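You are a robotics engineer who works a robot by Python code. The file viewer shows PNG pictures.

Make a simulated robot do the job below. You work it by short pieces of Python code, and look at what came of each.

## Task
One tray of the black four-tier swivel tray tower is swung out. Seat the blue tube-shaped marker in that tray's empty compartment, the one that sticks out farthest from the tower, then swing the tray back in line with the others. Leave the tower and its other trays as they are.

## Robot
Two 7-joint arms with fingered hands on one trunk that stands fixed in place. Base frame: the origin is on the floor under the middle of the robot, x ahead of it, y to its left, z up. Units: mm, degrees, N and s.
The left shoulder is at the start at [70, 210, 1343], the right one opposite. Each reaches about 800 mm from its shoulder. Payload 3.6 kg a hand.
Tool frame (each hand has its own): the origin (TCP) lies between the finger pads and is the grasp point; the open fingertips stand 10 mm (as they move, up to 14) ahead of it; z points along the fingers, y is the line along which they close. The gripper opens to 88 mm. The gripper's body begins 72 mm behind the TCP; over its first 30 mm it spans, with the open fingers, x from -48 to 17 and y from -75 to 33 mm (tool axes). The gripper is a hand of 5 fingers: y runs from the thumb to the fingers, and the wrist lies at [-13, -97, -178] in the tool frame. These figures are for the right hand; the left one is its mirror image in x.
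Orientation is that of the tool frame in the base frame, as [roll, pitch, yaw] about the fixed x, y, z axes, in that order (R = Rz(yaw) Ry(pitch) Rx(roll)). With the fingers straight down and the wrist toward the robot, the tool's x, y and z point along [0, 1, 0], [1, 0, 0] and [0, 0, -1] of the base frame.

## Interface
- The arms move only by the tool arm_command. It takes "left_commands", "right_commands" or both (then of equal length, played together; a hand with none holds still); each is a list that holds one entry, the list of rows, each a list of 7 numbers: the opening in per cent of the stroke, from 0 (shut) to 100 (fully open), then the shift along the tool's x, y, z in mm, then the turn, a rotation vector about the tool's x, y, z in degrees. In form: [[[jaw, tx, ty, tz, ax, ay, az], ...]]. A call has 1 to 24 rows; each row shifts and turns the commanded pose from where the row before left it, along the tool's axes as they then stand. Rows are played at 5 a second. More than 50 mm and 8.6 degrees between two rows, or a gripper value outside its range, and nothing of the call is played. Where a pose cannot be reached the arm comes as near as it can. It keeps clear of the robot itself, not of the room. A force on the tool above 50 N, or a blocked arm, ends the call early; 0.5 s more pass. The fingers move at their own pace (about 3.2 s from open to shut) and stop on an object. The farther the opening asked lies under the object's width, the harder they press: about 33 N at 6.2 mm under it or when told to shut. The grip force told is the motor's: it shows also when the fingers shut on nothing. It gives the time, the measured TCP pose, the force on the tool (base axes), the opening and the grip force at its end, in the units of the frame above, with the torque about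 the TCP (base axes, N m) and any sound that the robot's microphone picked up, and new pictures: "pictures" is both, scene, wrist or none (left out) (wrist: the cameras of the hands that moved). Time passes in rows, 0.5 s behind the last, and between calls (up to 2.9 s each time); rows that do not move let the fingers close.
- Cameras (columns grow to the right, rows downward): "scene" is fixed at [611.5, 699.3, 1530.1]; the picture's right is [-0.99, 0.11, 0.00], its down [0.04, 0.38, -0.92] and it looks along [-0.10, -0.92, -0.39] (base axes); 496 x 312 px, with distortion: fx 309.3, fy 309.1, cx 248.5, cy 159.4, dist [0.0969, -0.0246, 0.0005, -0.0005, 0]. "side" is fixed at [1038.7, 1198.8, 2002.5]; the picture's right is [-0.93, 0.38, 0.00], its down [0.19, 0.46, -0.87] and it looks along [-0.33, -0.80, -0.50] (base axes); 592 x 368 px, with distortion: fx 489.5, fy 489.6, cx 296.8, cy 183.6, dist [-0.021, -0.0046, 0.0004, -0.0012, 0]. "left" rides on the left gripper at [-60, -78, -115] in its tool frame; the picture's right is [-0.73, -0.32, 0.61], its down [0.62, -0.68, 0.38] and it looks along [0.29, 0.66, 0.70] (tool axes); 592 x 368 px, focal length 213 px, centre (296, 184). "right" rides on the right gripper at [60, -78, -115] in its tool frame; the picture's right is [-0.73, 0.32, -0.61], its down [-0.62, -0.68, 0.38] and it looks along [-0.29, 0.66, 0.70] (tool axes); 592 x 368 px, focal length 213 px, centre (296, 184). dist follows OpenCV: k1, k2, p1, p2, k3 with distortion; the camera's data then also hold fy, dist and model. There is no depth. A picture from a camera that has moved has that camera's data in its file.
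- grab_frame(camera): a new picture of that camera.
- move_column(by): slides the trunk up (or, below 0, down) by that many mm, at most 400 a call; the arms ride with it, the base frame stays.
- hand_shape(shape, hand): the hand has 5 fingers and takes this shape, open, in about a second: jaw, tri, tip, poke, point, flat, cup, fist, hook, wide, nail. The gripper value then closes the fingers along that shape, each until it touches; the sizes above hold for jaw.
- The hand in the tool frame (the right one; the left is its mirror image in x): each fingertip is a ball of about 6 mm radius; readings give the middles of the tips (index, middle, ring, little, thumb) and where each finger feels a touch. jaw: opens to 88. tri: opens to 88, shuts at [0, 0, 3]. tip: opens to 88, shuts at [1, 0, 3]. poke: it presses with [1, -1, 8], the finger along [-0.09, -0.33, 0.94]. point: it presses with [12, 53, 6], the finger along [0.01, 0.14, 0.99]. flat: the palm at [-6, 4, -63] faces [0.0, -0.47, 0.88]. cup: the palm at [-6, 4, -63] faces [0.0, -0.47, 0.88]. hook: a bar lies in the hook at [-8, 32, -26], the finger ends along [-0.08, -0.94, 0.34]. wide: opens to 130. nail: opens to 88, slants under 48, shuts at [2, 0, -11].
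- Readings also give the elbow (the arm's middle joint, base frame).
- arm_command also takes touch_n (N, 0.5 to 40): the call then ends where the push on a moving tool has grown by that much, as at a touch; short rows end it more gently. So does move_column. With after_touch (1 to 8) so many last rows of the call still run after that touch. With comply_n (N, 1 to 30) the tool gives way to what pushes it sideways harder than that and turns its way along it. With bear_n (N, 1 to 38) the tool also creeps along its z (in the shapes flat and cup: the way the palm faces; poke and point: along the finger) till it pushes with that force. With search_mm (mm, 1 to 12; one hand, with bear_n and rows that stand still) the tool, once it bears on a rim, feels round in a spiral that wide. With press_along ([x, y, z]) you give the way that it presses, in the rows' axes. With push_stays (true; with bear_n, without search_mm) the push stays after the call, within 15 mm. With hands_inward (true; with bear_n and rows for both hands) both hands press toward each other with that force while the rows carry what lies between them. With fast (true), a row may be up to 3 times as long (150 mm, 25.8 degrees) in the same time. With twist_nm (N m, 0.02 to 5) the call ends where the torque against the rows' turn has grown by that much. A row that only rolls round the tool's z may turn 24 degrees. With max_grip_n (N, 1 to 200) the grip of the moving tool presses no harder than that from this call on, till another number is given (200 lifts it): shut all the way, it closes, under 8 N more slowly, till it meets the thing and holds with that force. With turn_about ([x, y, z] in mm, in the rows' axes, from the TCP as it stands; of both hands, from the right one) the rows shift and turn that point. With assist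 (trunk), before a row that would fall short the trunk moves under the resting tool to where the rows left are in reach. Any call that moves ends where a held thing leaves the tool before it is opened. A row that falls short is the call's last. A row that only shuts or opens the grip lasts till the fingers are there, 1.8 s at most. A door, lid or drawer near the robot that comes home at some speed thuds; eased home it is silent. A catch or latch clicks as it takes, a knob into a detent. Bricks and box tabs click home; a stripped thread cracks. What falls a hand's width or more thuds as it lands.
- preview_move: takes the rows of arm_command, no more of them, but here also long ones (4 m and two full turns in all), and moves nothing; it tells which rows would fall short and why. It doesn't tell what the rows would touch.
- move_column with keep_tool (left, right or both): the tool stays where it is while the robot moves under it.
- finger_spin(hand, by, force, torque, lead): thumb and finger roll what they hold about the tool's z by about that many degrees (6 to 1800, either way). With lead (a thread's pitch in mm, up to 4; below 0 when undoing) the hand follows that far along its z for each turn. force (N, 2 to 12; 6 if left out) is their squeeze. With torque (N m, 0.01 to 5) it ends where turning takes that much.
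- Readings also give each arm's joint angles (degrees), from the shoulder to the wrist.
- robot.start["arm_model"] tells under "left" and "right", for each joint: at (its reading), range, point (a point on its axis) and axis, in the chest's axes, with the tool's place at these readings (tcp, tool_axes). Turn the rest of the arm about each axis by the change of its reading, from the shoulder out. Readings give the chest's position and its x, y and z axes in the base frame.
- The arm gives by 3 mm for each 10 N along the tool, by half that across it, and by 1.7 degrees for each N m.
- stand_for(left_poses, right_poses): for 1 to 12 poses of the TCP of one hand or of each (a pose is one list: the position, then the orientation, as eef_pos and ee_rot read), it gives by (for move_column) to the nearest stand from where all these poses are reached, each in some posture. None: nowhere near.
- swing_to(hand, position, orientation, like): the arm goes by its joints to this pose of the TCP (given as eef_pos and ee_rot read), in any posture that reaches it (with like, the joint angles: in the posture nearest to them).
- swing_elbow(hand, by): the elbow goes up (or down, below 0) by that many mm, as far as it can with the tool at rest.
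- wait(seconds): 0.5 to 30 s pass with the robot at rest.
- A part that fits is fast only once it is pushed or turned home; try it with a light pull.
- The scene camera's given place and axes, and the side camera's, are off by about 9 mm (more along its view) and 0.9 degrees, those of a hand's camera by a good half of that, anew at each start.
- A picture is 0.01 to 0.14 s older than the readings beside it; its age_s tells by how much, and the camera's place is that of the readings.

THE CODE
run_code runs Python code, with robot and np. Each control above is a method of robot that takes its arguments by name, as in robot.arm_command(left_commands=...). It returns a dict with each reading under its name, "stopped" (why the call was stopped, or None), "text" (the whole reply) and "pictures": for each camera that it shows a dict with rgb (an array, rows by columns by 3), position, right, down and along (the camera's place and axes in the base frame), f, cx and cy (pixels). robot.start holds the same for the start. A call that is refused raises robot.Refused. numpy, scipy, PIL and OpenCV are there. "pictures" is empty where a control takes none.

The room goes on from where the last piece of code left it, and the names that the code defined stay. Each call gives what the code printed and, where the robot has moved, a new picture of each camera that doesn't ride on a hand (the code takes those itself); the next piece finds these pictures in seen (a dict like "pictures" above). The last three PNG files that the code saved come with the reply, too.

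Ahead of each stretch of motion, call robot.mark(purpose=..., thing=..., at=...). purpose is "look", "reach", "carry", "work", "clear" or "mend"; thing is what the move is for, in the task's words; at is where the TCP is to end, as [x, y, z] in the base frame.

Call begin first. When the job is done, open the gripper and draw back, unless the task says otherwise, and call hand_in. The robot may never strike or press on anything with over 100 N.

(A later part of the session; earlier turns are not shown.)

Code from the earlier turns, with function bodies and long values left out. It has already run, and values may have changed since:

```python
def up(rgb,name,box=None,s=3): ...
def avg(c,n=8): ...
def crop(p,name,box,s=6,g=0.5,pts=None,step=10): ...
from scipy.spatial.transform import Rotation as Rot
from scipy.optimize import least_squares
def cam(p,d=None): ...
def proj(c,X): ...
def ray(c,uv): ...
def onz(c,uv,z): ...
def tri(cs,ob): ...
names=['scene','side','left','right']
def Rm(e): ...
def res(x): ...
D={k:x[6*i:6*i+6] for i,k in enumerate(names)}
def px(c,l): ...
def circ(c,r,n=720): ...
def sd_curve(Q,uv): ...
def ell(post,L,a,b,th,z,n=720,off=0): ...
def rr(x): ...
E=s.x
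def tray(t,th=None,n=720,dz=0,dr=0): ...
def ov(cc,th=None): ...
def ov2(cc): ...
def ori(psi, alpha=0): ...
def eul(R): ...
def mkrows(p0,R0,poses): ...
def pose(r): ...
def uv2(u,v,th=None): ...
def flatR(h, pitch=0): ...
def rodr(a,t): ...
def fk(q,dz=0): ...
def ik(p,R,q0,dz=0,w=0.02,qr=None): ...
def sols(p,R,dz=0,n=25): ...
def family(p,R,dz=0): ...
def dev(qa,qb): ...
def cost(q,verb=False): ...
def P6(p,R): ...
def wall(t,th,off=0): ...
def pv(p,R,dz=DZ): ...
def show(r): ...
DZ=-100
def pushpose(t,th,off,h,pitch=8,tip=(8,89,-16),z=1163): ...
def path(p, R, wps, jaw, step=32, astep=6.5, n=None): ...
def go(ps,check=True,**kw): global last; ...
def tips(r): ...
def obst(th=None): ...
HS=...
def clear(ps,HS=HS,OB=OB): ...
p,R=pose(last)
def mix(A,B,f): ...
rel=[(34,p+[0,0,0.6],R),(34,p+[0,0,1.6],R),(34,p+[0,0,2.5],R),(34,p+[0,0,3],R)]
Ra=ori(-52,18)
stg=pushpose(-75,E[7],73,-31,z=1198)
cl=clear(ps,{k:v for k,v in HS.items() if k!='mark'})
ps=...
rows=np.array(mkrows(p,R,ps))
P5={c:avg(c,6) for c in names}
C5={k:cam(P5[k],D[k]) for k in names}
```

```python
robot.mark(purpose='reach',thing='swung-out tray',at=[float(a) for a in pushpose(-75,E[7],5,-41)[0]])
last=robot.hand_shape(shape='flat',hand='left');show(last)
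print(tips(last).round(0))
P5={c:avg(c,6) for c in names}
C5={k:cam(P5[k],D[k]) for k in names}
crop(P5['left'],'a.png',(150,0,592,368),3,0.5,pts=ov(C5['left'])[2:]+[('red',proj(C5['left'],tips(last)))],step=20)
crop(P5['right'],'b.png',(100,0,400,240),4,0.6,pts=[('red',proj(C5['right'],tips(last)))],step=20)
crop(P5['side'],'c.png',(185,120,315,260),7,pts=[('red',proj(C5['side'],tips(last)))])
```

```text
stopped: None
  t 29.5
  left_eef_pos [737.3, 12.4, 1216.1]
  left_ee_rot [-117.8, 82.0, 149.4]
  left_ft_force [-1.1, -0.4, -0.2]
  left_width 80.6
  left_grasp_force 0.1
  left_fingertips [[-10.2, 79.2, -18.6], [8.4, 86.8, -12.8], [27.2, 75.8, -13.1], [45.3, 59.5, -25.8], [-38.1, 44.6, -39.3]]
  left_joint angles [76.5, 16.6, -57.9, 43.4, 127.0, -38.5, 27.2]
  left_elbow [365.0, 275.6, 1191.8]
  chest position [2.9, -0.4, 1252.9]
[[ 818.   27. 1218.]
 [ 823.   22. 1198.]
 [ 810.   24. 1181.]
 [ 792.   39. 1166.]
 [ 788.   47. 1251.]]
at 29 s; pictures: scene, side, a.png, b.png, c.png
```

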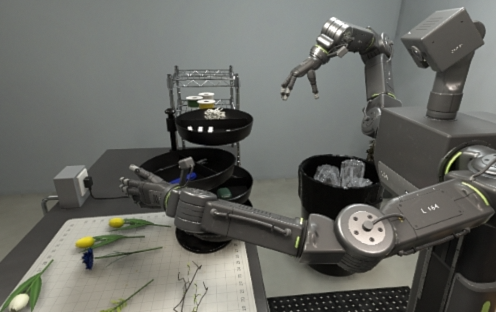

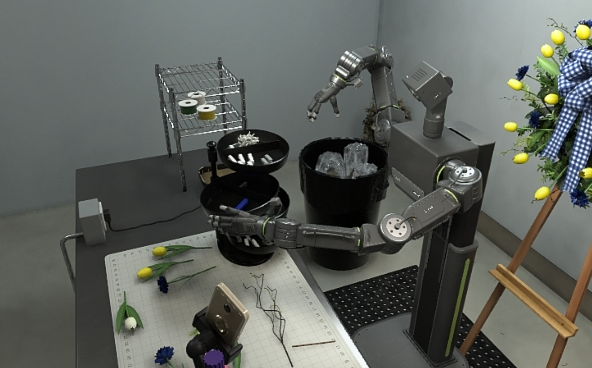

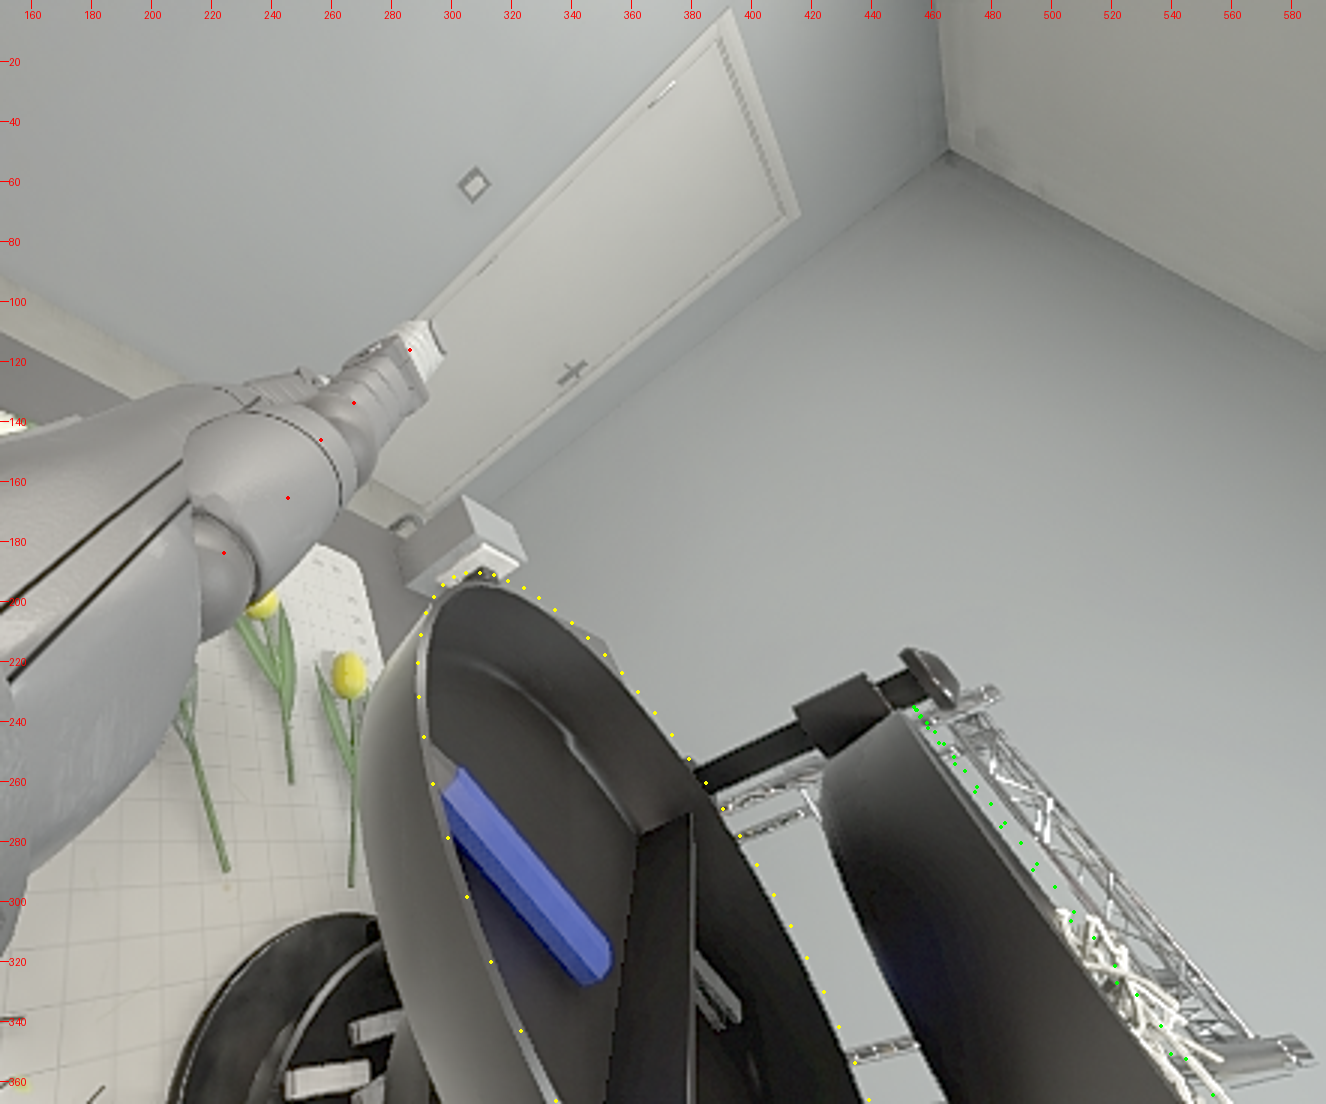

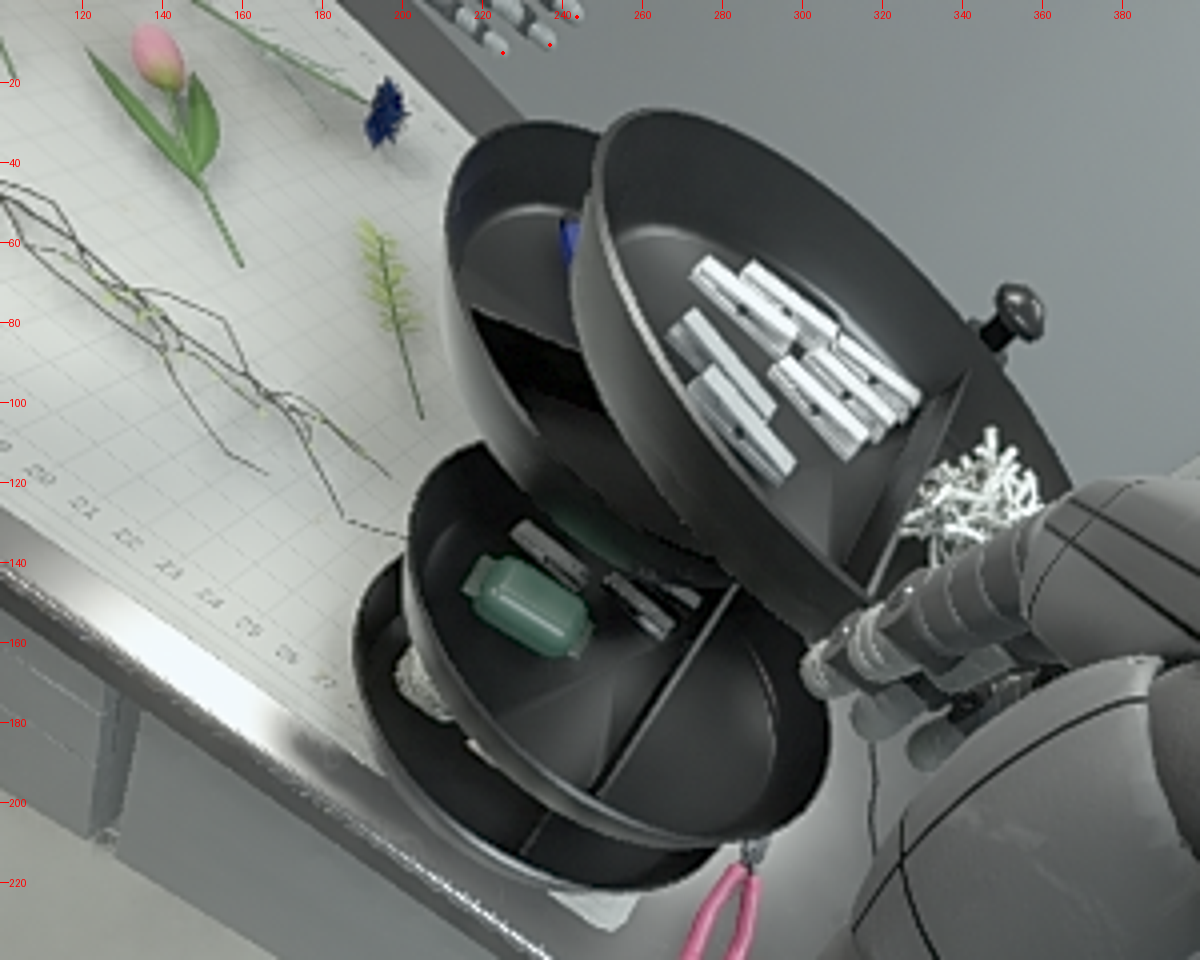

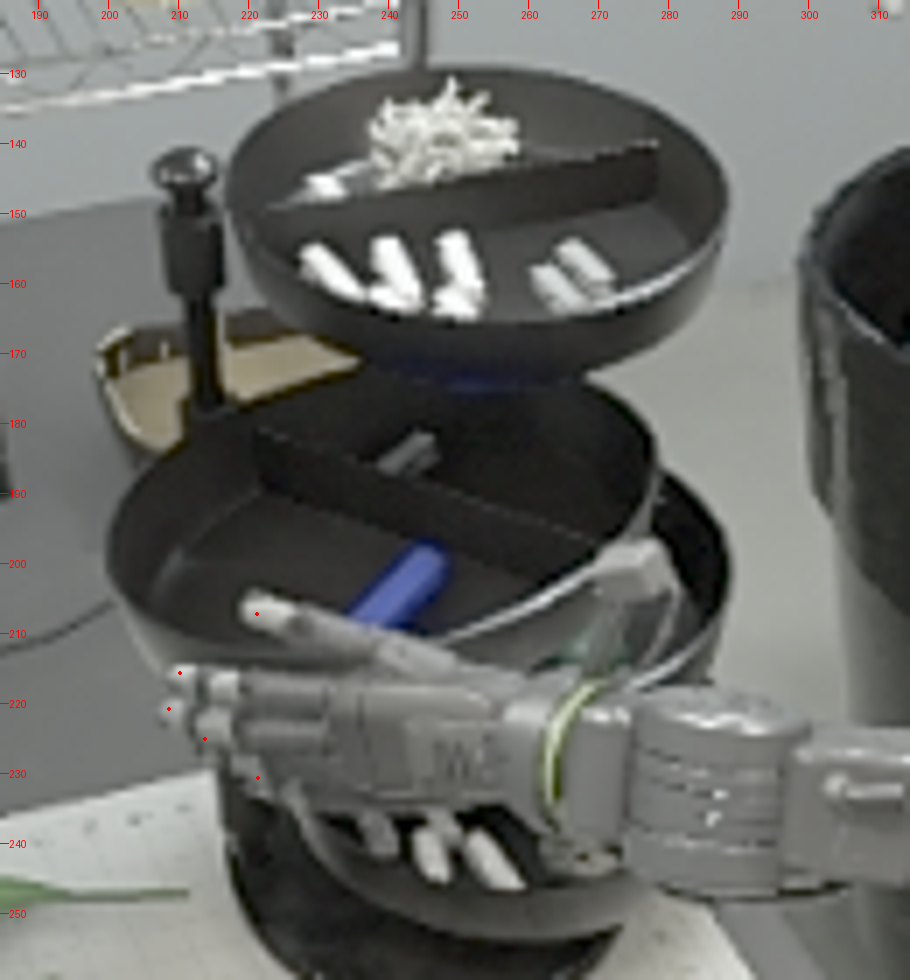

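```python
TIP=(8.4,86.8,-12.8)
def pp(th,off=1):
    f=(th-E[7])/55;return pushpose(-77+3*f,th,off,-42+30*f,tip=TIP,z=1162)
HF={'tips':[tuple(t)+(8,) for t in last['left_fingertips']],'palm':[(12,0,-80,30),(-20,0,-68,16),(13,-50,-120,38),(13,-97,-178,52)],'cam':[(-63,-85,-123,27)]}
for th in (124,140,160,179):
    O=obst(th);a=[(100,*pp(th))]
    print(th,pp(th)[0].round(0),clear(a,HF,{k:v for k,v in O.items() if k!='tray2'}),clear(a,HF,{'t2':O['tray2']}))
p,R=pose(last)
app=path(p,R,[pp(E[7],7)],100,step=22)
arc=[(100,*pp(E[7]))]+[(100,*pp(th)) for th in np.r_[124.6,125.5,np.linspace(127,170,20),171]]
t=robot.preview_move(left_commands=[mkrows(p,R,app+arc[::3]+[(100,*pp(181))])])['text'];print(t)
if 'every row' in t:
    go(app)
    robot.mark(purpose='work',thing='swung-out tray',at=[float(a) for a in pp(178.7)[0]])
    go(arc,touch_n=6)
    P6={c:avg(c,6) for c in names}
    C6={k:cam(P6[k],D[k]) for k in names}
    crop(P6['scene'],'a.png',(125,95,295,265),6,pts=ov(C6['scene'],171))
    crop(P6['right'],'b.png',(100,0,400,240),4,0.6,pts=ov(C6['right'],171),step=20)
    crop(P6['side'],'c.png',(185,120,325,270),7,pts=ov(C6['side'],171))
```

```text
124 [ 700.  -27. 1180.] {'tips': (139, 'tray1', 0), 'palm': (136, 'div', 0), 'cam': (172, 'tray3', 0)} {'tips': (-5, 't2', 0), 'palm': (32, 't2', 0), 'cam': (117, 't2', 0)}
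140 [ 634.  -34. 1180.] {'tips': (105, 'tray1', 0), 'palm': (121, 'tray3', 0), 'cam': (154, 'tray3', 0)} {'tips': (-4, 't2', 0), 'palm': (41, 't2', 0), 'cam': (129, 't2', 0)}
160 [ 555.  -70. 1180.] {'tips': (66, 'tray3', 0), 'palm': (92, 'tray3', 0), 'cam': (140, 'tray3', 0)} {'tips': (-3, 't2', 0), 'palm': (52, 't2', 0), 'cam': (142, 't2', 0)}
179 [ 494. -129. 1180.] {'tips': (41, 'tray3', 0), 'palm': (78, 'tray3', 0), 'cam': (136, 'tray3', 0)} {'tips': (-2, 't2', 0), 'palm': (60, 't2', 0), 'cam': (153, 't2', 0)}
every row is in reach
left fingertips at the last pose, as now bent (base frame): [[561.0, -96.0, 1182.0], [566.0, -98.0, 1162.0], [555.0, -99.0, 1146.0], [533.0, -92.0, 1131.0], [526.0, -87.0, 1215.0]]
stopped: None
  t 31.1
  left_eef_pos [705.5, -21.8, 1179.6]
  left_ee_rot [-117.8, 81.7, 138.2]
  left_ft_force [-0.3, 0.0, 0.5]
  left_width 0.2
  left_grasp_force 0.2
  left_fingertips [[-8.8, 76.8, -16.2], [8.6, 88.9, -16.1], [27.3, 80.1, -17.1], [45.3, 63.9, -29.9], [-34.7, 47.4, -38.7]]
  left_joint angles [73.6, 11.2, -54.0, 37.1, 130.0, -49.7, 16.8]
  left_elbow [368.6, 245.6, 1173.6]
  chest position [2.9, -0.6, 1252.9]
  left joints allow a turn about the tool's z of [20.0, -30.0]
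stopped: None
  t 40.4
  left_eef_pos [518.3, -101.4, 1181.1]
  left_ee_rot [-118.0, 82.0, 163.8]
  left_ft_force [-0.8, 0.4, -0.4]
  left_width 80.6
  left_grasp_force 0.0
  left_fingertips [[-10.4, 80.8, -20.4], [8.6, 88.9, -16.1], [26.8, 77.7, -15.1], [45.3, 63.9, -29.9], [-34.7, 47.4, -38.7]]
  left_joint angles [129.2, 4.0, -145.3, 118.6, 163.2, 57.5, 70.8]
  left_elbow [321.0, 215.1, 1418.9]
  chest position [1.8, -1.7, 1252.4]
  left joints allow a turn about the tool's z of [360.0, 0.0]
at 40 s; pictures: scene, side, a.png, b.png, c.png
```

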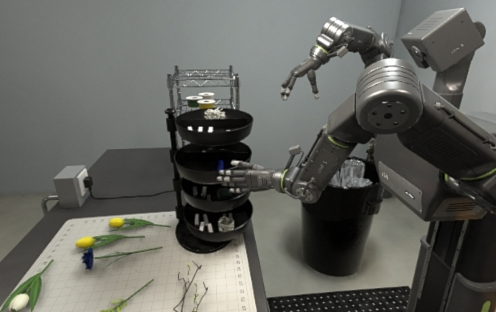

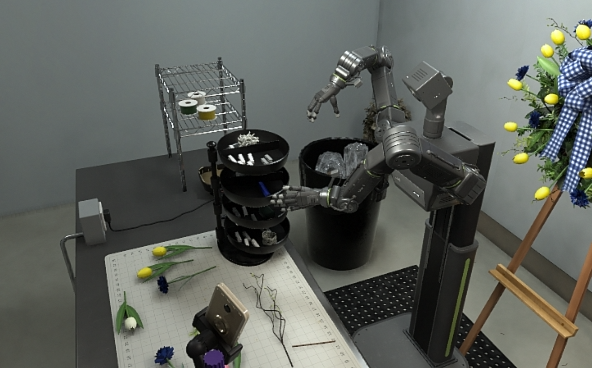

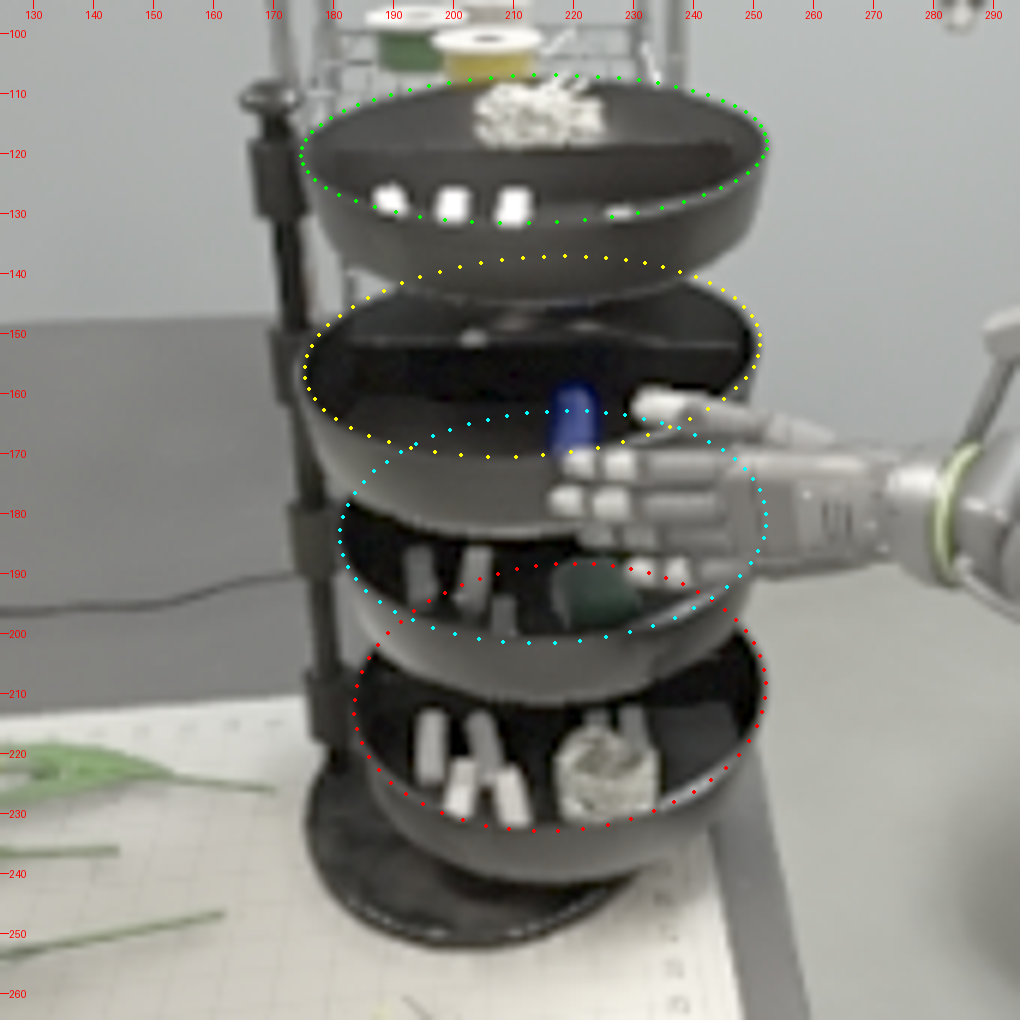

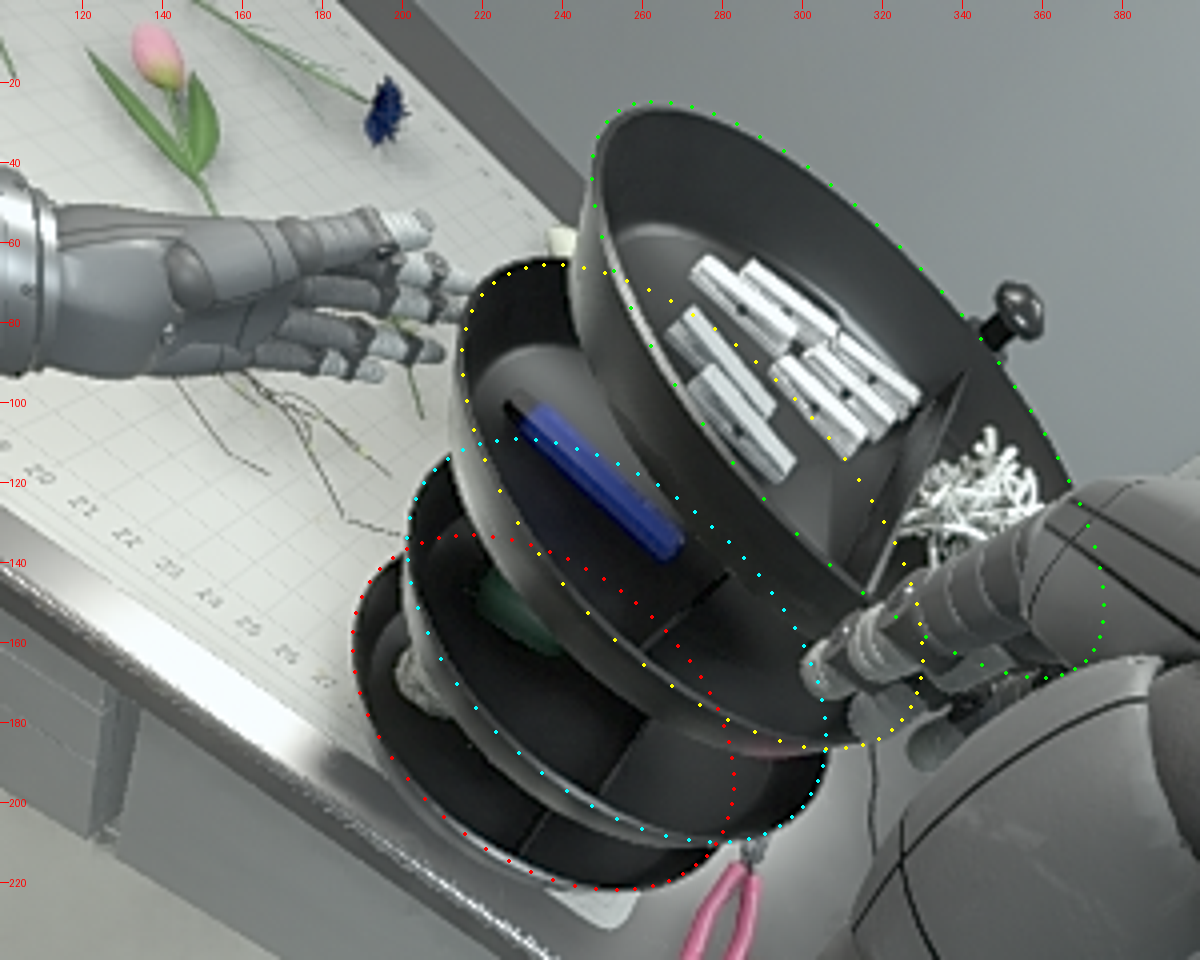

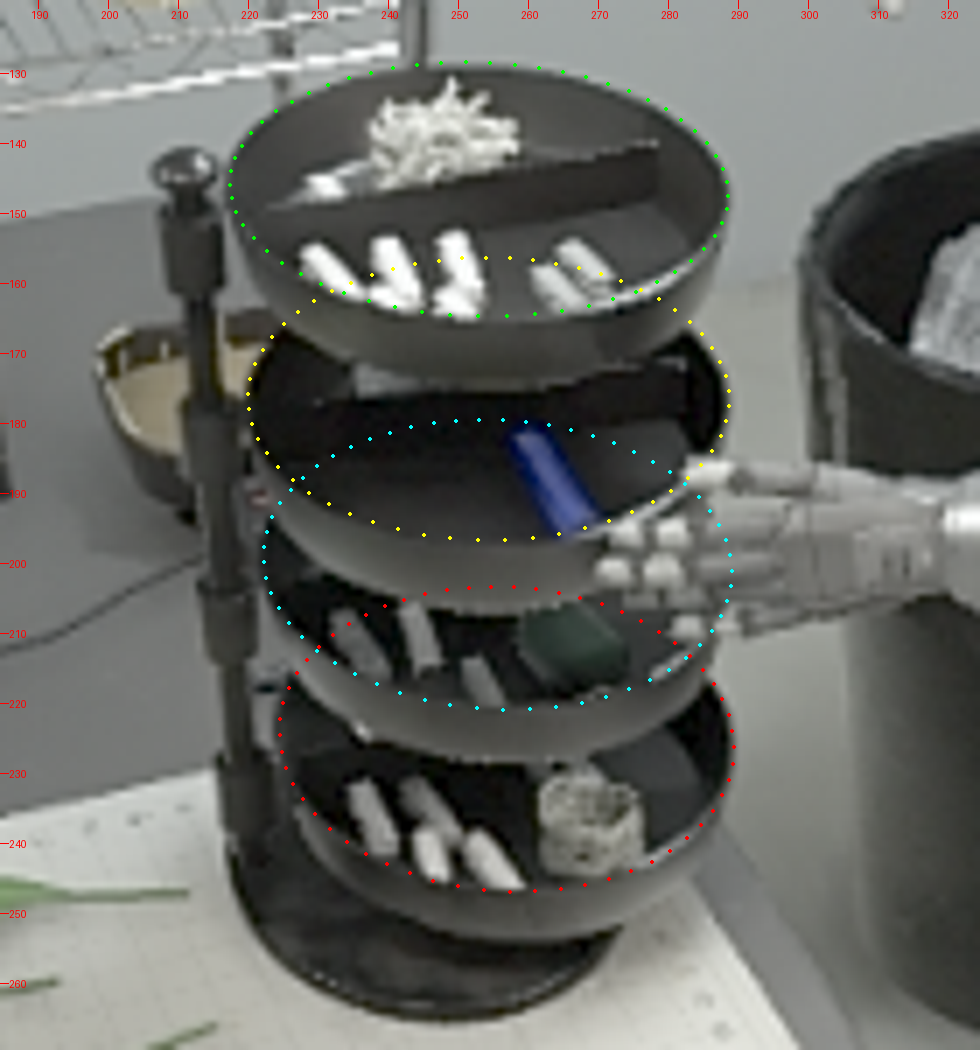

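```python
def dvl(t,th,v=0): return np.array([np.r_[uv2(u,v,th),E[9+t]-10] for u in range(30,245,15)])
crop(P6['right'],'a.png',(210,80,360,230),8,0.45,pts=[(c,proj(C6['right'],dvl(t,th,3))) for t,th,c in [(0,178.7,'red'),(1,178.7,'cyan'),(2,170,'yellow'),(2,178.7,'orange'),(3,178.7,'lime')]])
crop(P6['left'],'b.png',(150,0,592,368),3,0.5,pts=ov(C6['left'],170),step=20)
```

```text
at 40 s; pictures: a.png, b.png
```

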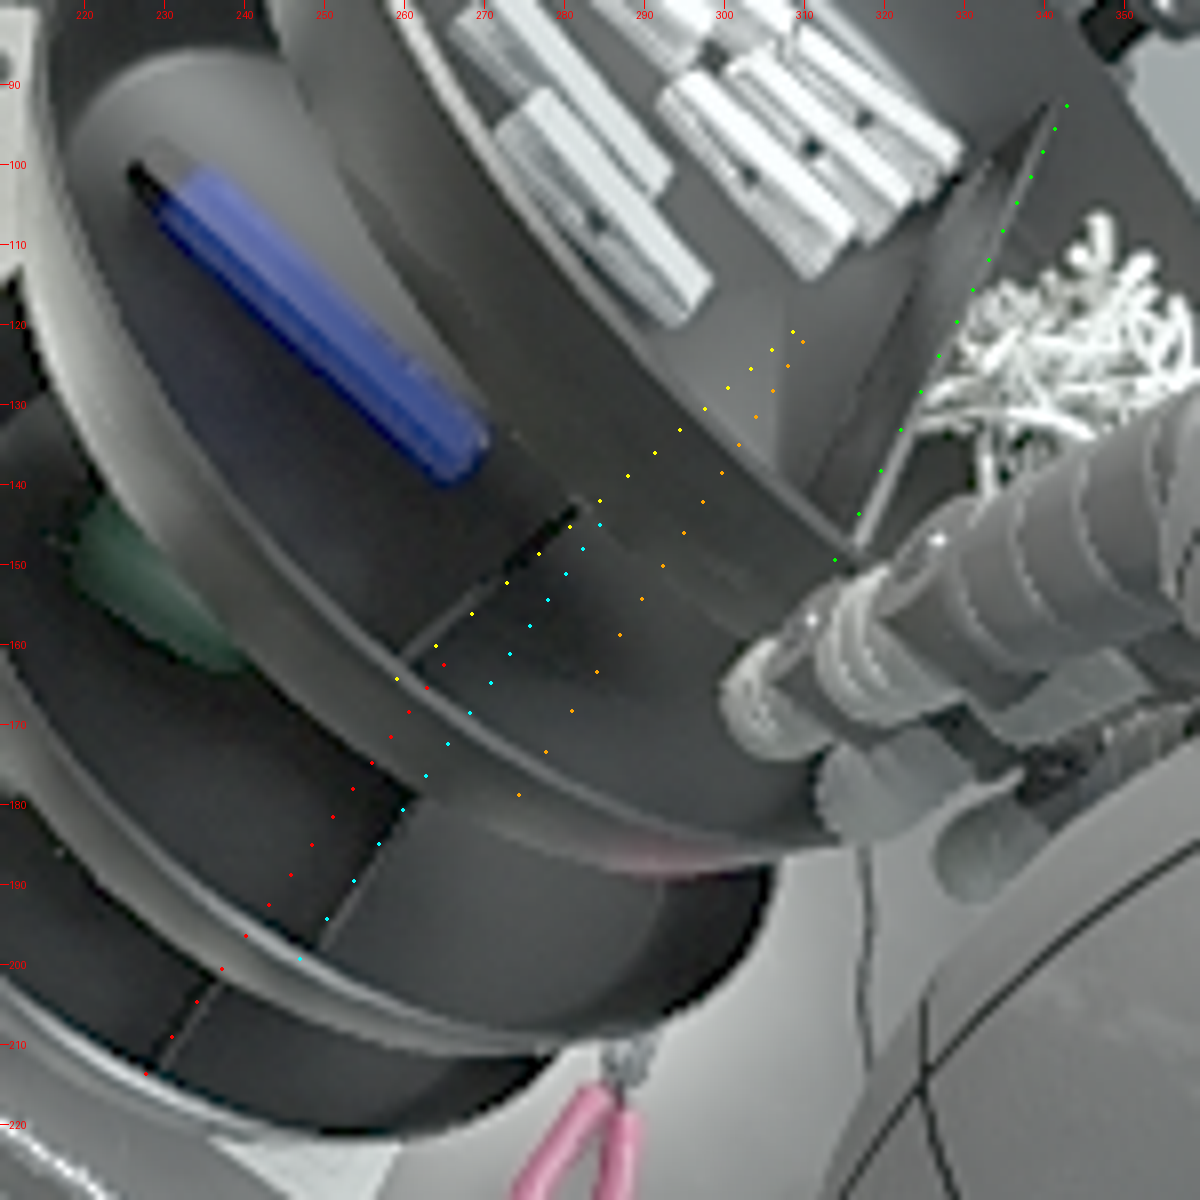

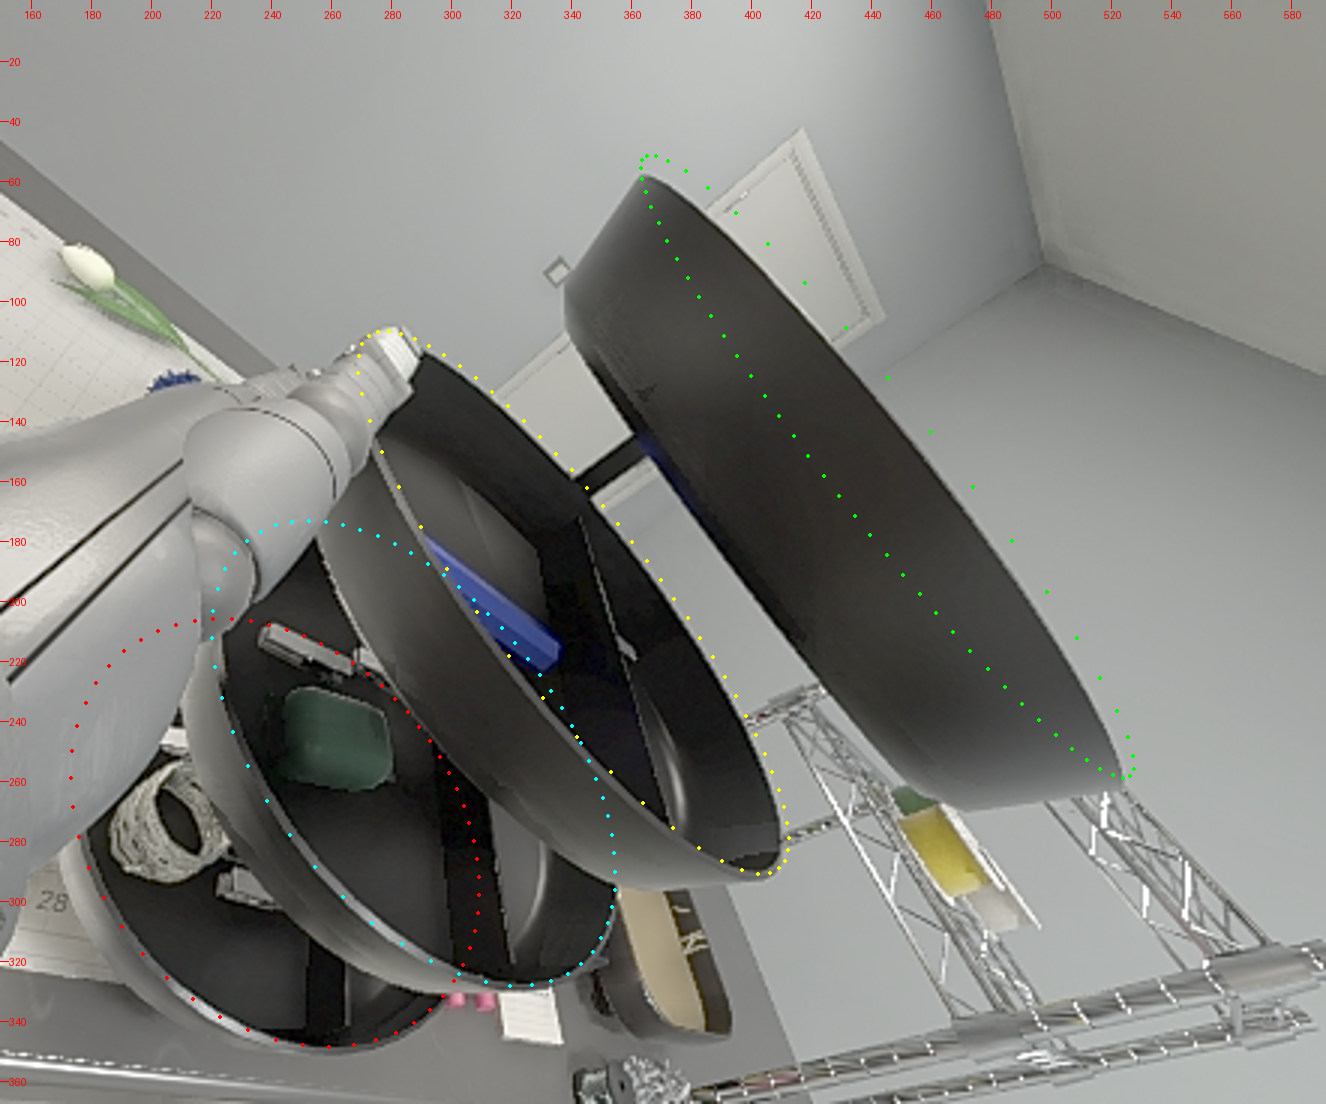

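```python
def angs(cc,dd):
    for t,l in dd.items():
        o=[]
        for a,b in l:
            X=onz(cc,(210+a/8-.5,80+b/8-.5),[957.5,1064.5,1171,1277.5][t]);v=X[:2]-E[:2];o.append(round(np.degrees(np.arctan2(v[1],v[0]))%360,2))
        print(t,o)
angs(C6['right'],{0:[(165,1062),(212,990)],1:[(325,942),(410,812)],2:[(415,648),(500,580)],3:[(865,530),(940,365)]})
p,R=pose(last)
def about(p,R,d,k):
    tip=p+R@np.array(TIP);Z=Rot.from_euler('z',d,degrees=True).as_matrix();c=np.r_[E[:2],0]
    tip=c+Z@(tip-c);Q=Rot.from_euler('z',d*k,degrees=True).as_matrix()@R
    return tip-Q@np.array(TIP),Q
for k in (0,0.3,0.55):
    fin=[(100,*about(p,R,d,k)) for d in np.linspace(1,10,10)]
    e=fin[-1]
    ret=path(e[1],e[2],[(e[1]+[-5,40,0],e[2]),(e[1]+[-30,150,0],e[2])],100)
    print(k,robot.preview_move(left_commands=[mkrows(p,R,fin+ret)])['text'])
```

```text
0 [np.float64(180.11), np.float64(179.94)]
1 [np.float64(180.19), np.float64(180.32)]
2 [np.float64(170.1), np.float64(170.41)]
3 [np.float64(180.09), np.float64(180.07)]
0 left hand would fall short: row 2 (row 2: joint 3, 5 at its end (1 is at the shoulder); short by 5.0 mm and 0.0 degrees; another posture of the arm reaches the last pose; with assist the robot looks for a place from which the rows are in reach)
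left fingertips at the last pose, as now bent (base frame): [[532.0, 57.0, 1182.0], [538.0, 55.0, 1162.0], [525.0, 53.0, 1145.0], [506.0, 65.0, 1129.0], [498.0, 67.0, 1211.0]]
0.3 left hand would fall short: row 2, 3, 4, 5, 6, 7, 8, 9, 10 (row 2: joint 3, 5 at its end (1 is at the shoulder); short by 4.0 mm and 0.0 degrees; another posture of the arm reaches the last pose; with assist the robot looks for a place from which the rows are in reach)
left fingertips at the last pose, as now bent (base frame): [[532.0, 57.0, 1182.0], [538.0, 56.0, 1162.0], [525.0, 52.0, 1145.0], [506.0, 64.0, 1129.0], [497.0, 66.0, 1211.0]]
0.55 left hand would fall short: row 1, 2, 3, 4, 5, 6, 7, 8, 9, 10 (row 1: joint 3, 5 at its end (1 is at the shoulder); short by 3.0 mm and 1.0 degrees; another posture of the arm reaches the last pose; with assist the robot looks for a place from which the rows are in reach)
left fingertips at the last pose, as now bent (base frame): [[532.0, 56.0, 1182.0], [538.0, 56.0, 1162.0], [525.0, 52.0, 1145.0], [505.0, 62.0, 1129.0], [497.0, 64.0, 1211.0]]
at 40 s; pictures: scene, side
```

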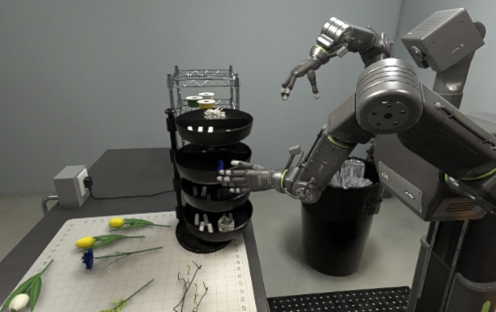

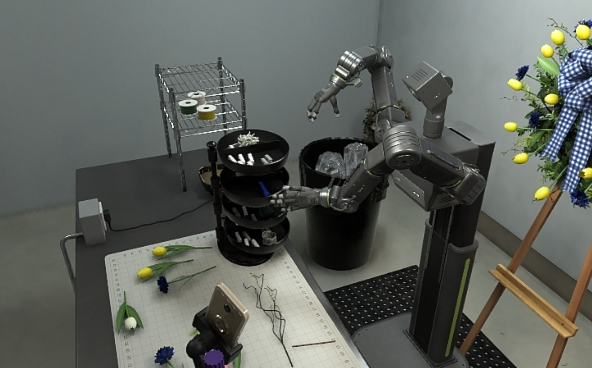

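```python
qn=np.array(last['left_joint angles']);pf,Rf_,_=fk(qn,DZ)
tip0=p+R@np.array(TIP)
def tipat(d): 
    a,Q=about(p,R,d,0);return a+Q@np.array(TIP)
def f(q):
    a,B,_=fk(q,DZ)
    return np.r_[(a+B@TIP)-(pf+Rf_@TIP)-(tipat(9.9)-tip0),0.1*Rot.from_matrix(B@Rf_.T).as_rotvec(degrees=True),q[2]+142,q[4]-157]
s=least_squares(f,qn);rv=Rot.from_matrix(fk(s.x,DZ)[1]@Rf_.T).as_rotvec(degrees=True);print(s.x.round(1),rv.round(1))
def finrows(rv,tot=9.6,n=10):
    out=[]
    for fr in np.r_[0.06,0.16,0.28,0.4,0.52,0.64,0.75,0.84,0.91,0.96,1.0]:
        Q=Rot.from_rotvec(np.array(rv)*fr,degrees=True).as_matrix()@R;out.append((100,tipat(tot*fr)-Q@np.array(TIP),Q))
    return out
for v in (rv,[0,0,-3],[0,3,-2],[0,5,0]):
    fin=finrows(v);e=fin[-1]
    ret=path(e[1],e[2],[(e[1]+[-5,40,0],e[2]),(e[1]+[-30,150,0],e[2])],100)
    O=obst(179)
    print(np.round(v,1),robot.preview_move(left_commands=[mkrows(p,R,fin+ret)])['text'].split('\n')[0],clear(fin,HF,{k:v for k,v in O.items() if k!='tray2'}))
```

```text
[ 125.5    6.1 -142.   121.2  157.    60.2   67.9] [-2.2 -1.8 -6. ]
[-2.2 -1.8 -6. ] every row is in reach {'tips': (45, 'tray3', 10), 'palm': (81, 'tray3', 0), 'cam': (137, 'tray3', 0)}
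[ 0  0 -3] left hand would fall short: row 7 (row 7: joint 3, 5 at its end (1 is at the shoulder); short by 5.0 mm and 0.0 degrees; another posture of the arm reaches the last pose; with assist the robot looks for a place from which the rows are in reach) {'tips': (41, 'tray3', 9), 'palm': (81, 'tray3', 0), 'cam': (137, 'tray3', 0)}
[ 0  3 -2] left hand would fall short: row 3, 5, 7, 11 (row 3: joint 3, 5 at its end (1 is at the shoulder); short by 5.0 mm and 0.0 degrees; another posture of the arm reaches the last pose; with assist the robot looks for a place from which the rows are in reach) {'tips': (38, 'tray3', 10), 'palm': (78, 'tray3', 10), 'cam': (136, 'tray3', 0)}
[0 5 0] left hand would fall short: row 2, 3, 4, 5, 6, 9 (row 2: joint 3, 5 at its end (1 is at the shoulder); short by 4.0 mm and 0.0 degrees; another posture of the arm reaches the last pose; with assist the robot looks for a place from which the rows are in reach) {'tips': (36, 'tray3', 10), 'palm': (74, 'tray3', 10), 'cam': (132, 'tray3', 8)}
at 40 s; pictures: scene, side
```

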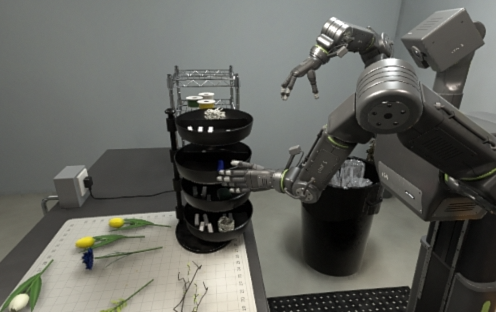

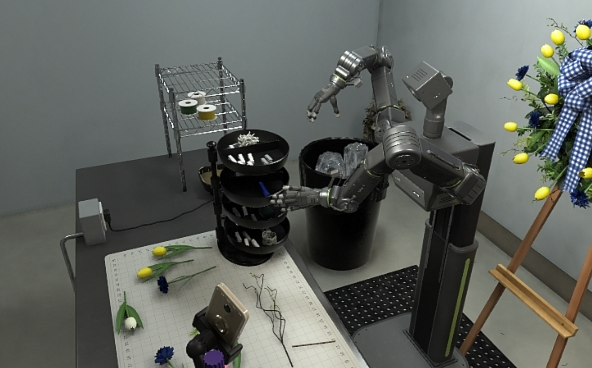

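```python
fin=finrows(rv,9.5)
robot.mark(purpose='work',thing='swung-out tray',at=[float(a) for a in fin[-1][1]])
go(fin,touch_n=4)
P7={c:avg(c,6) for c in names}
C7={k:cam(P7[k],D[k]) for k in names}
crop(P7['right'],'a.png',(210,80,360,230),8,0.45,pts=[(c,proj(C7['right'],dvl(t,th,3))) for t,th,c in [(0,178.7,'red'),(1,178.7,'cyan'),(2,178.7,'orange'),(3,178.7,'lime')]])
crop(P7['left'],'b.png',(150,0,592,368),3,0.5,pts=ov(C7['left'],178.8),step=20)
crop(P7['scene'],'c.png',(125,95,295,265),6,pts=ov(C7['scene'],178.8))
```

```text
stopped: None
  t 43.0
  left_eef_pos [484.4, -117.5, 1178.8]
  left_ee_rot [-103.3, 84.3, 172.7]
  left_ft_force [0.2, -0.1, -0.2]
  left_width 80.6
  left_grasp_force 0.1
  left_fingertips [[-8.8, 80.8, -21.4], [8.6, 88.9, -16.1], [27.1, 78.1, -16.0], [45.3, 63.9, -29.9], [-34.7, 47.4, -38.7]]
  left_joint angles [118.2, 13.8, -134.2, 121.1, 158.0, 56.2, 55.6]
  left_elbow [345.3, 259.7, 1372.2]
  chest position [2.0, -1.0, 1254.0]
  left joints allow a turn about the tool's z of [360.0, -150.0]
at 43 s; pictures: scene, side, a.png, b.png, c.png
```

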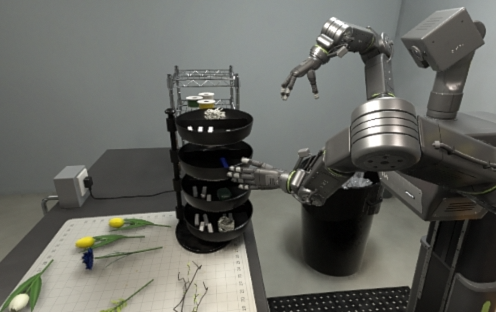

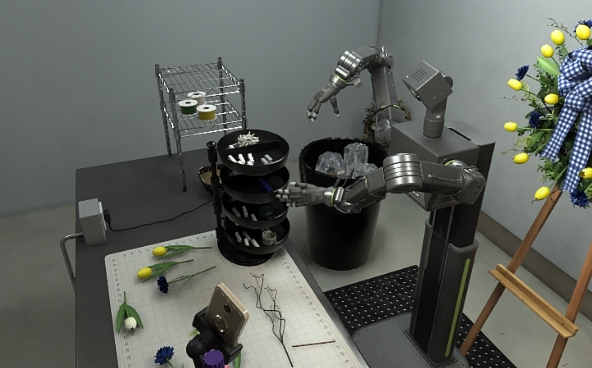

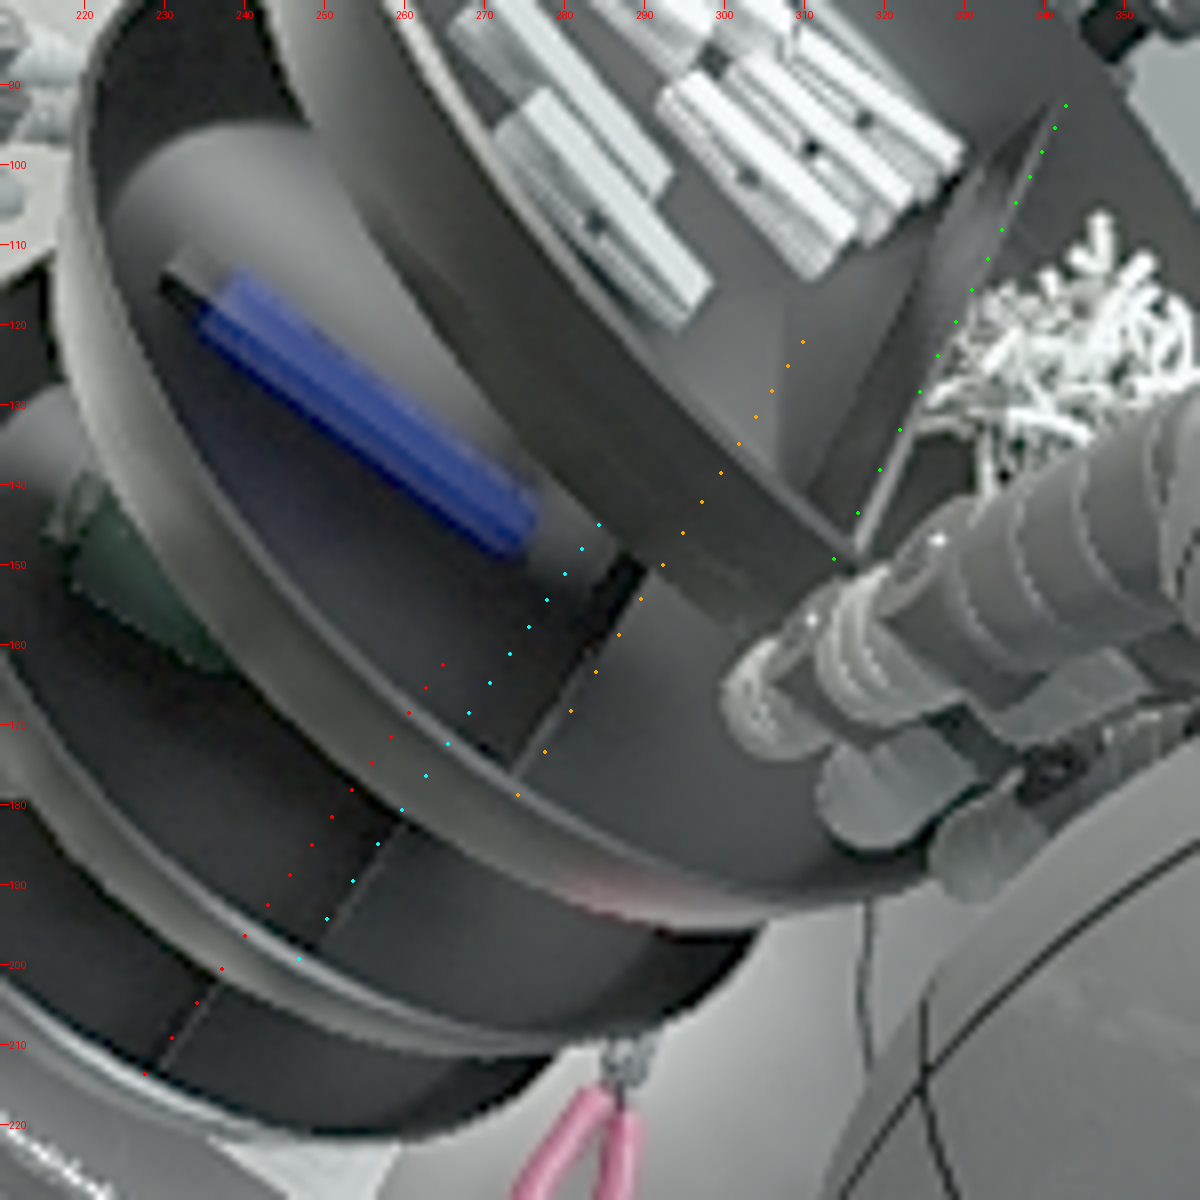

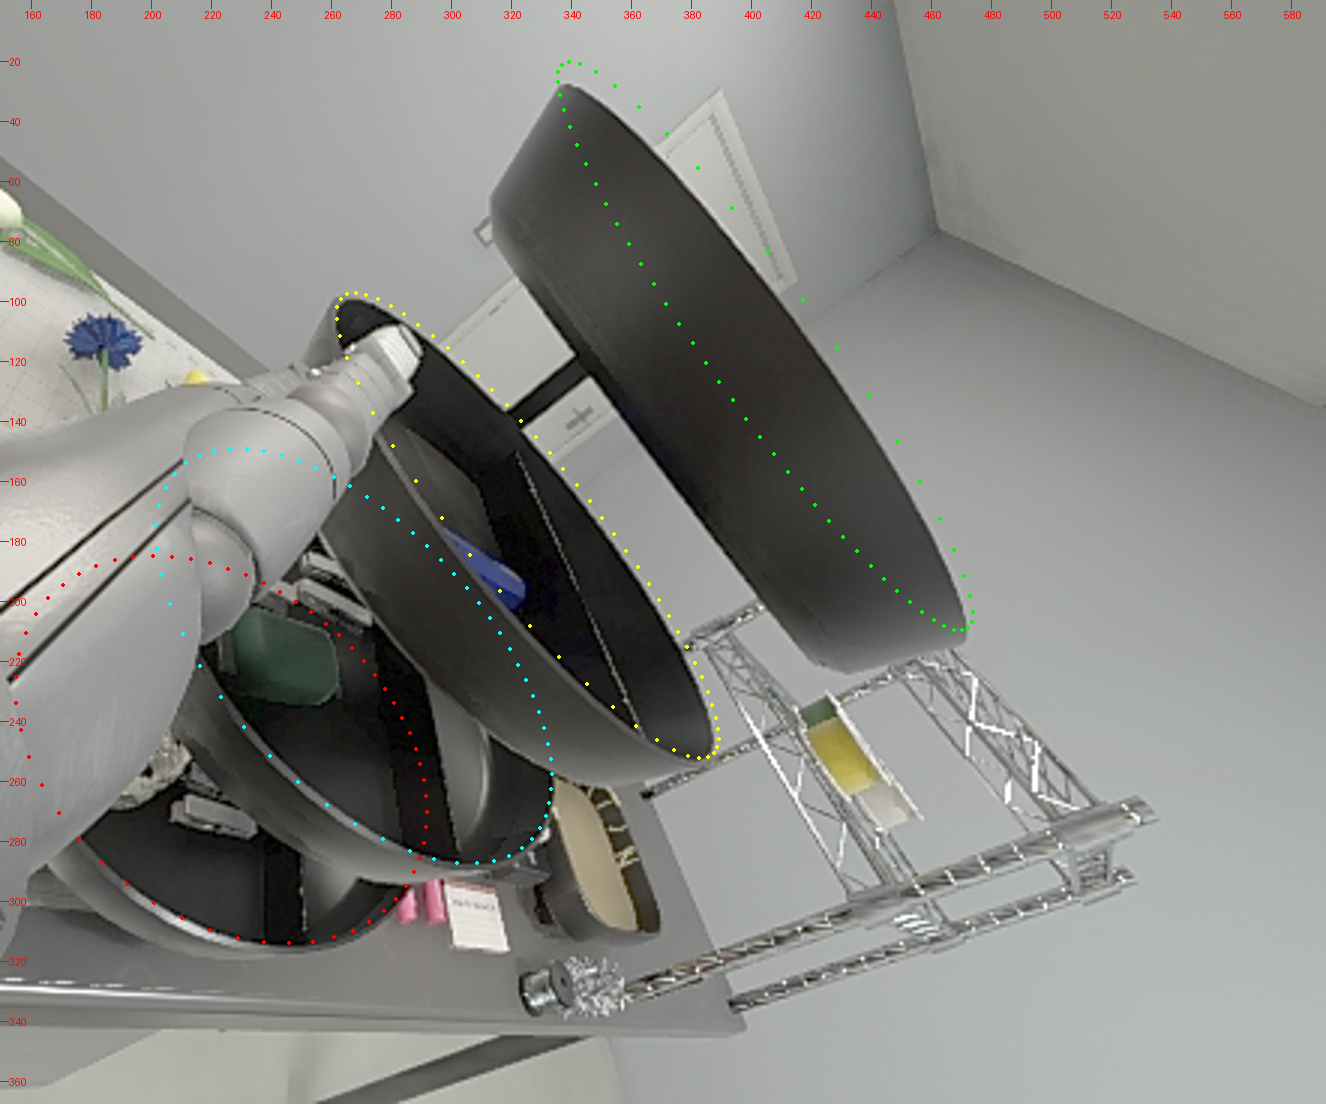

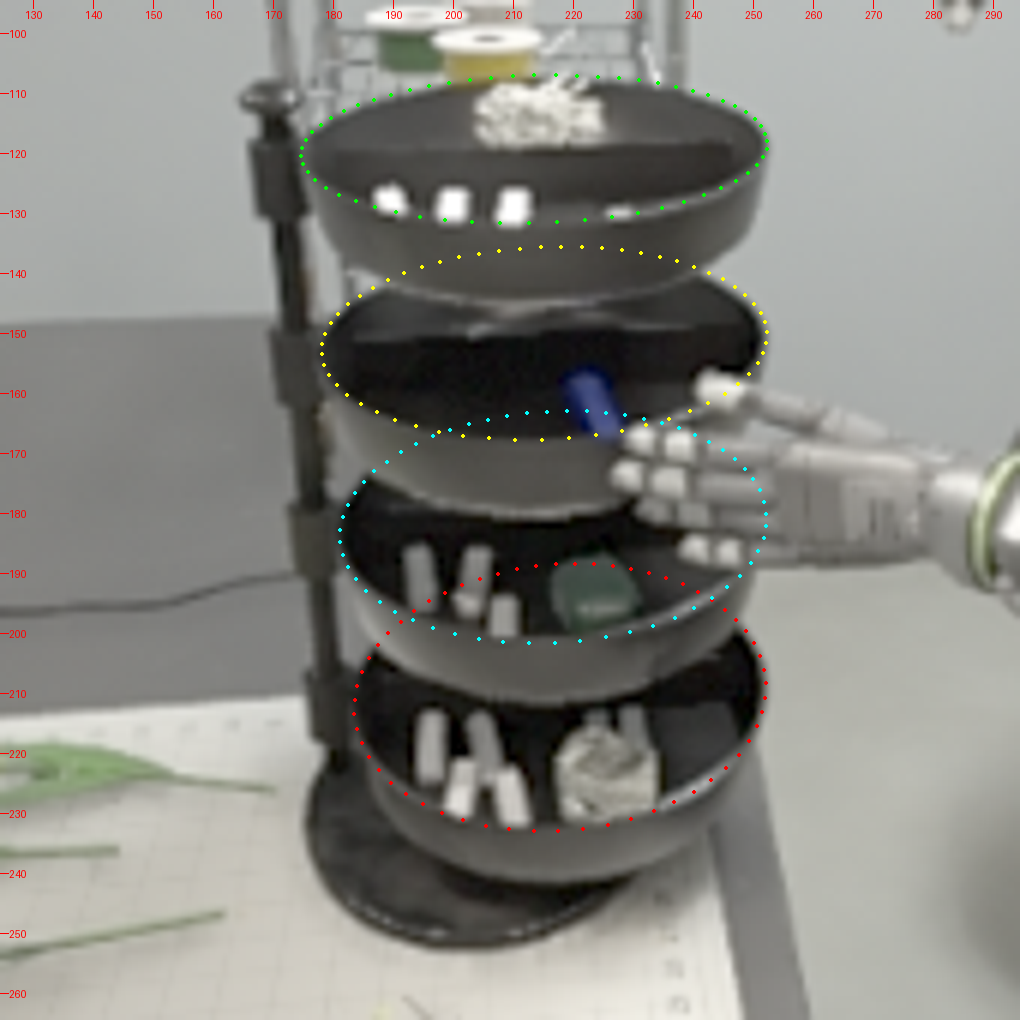

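```python
angs(C7['right'],{0:[(165,1062),(212,990)],1:[(325,942),(395,836)],2:[(521,768),(590,660)],3:[(865,530),(940,365)]})
```

```text
0 [np.float64(180.14), np.float64(179.97)]
1 [np.float64(180.22), np.float64(180.39)]
2 [np.float64(178.86), np.float64(178.91)]
3 [np.float64(180.15), np.float64(180.16)]
at 43 s; pictures: none, as the robot has not moved
```

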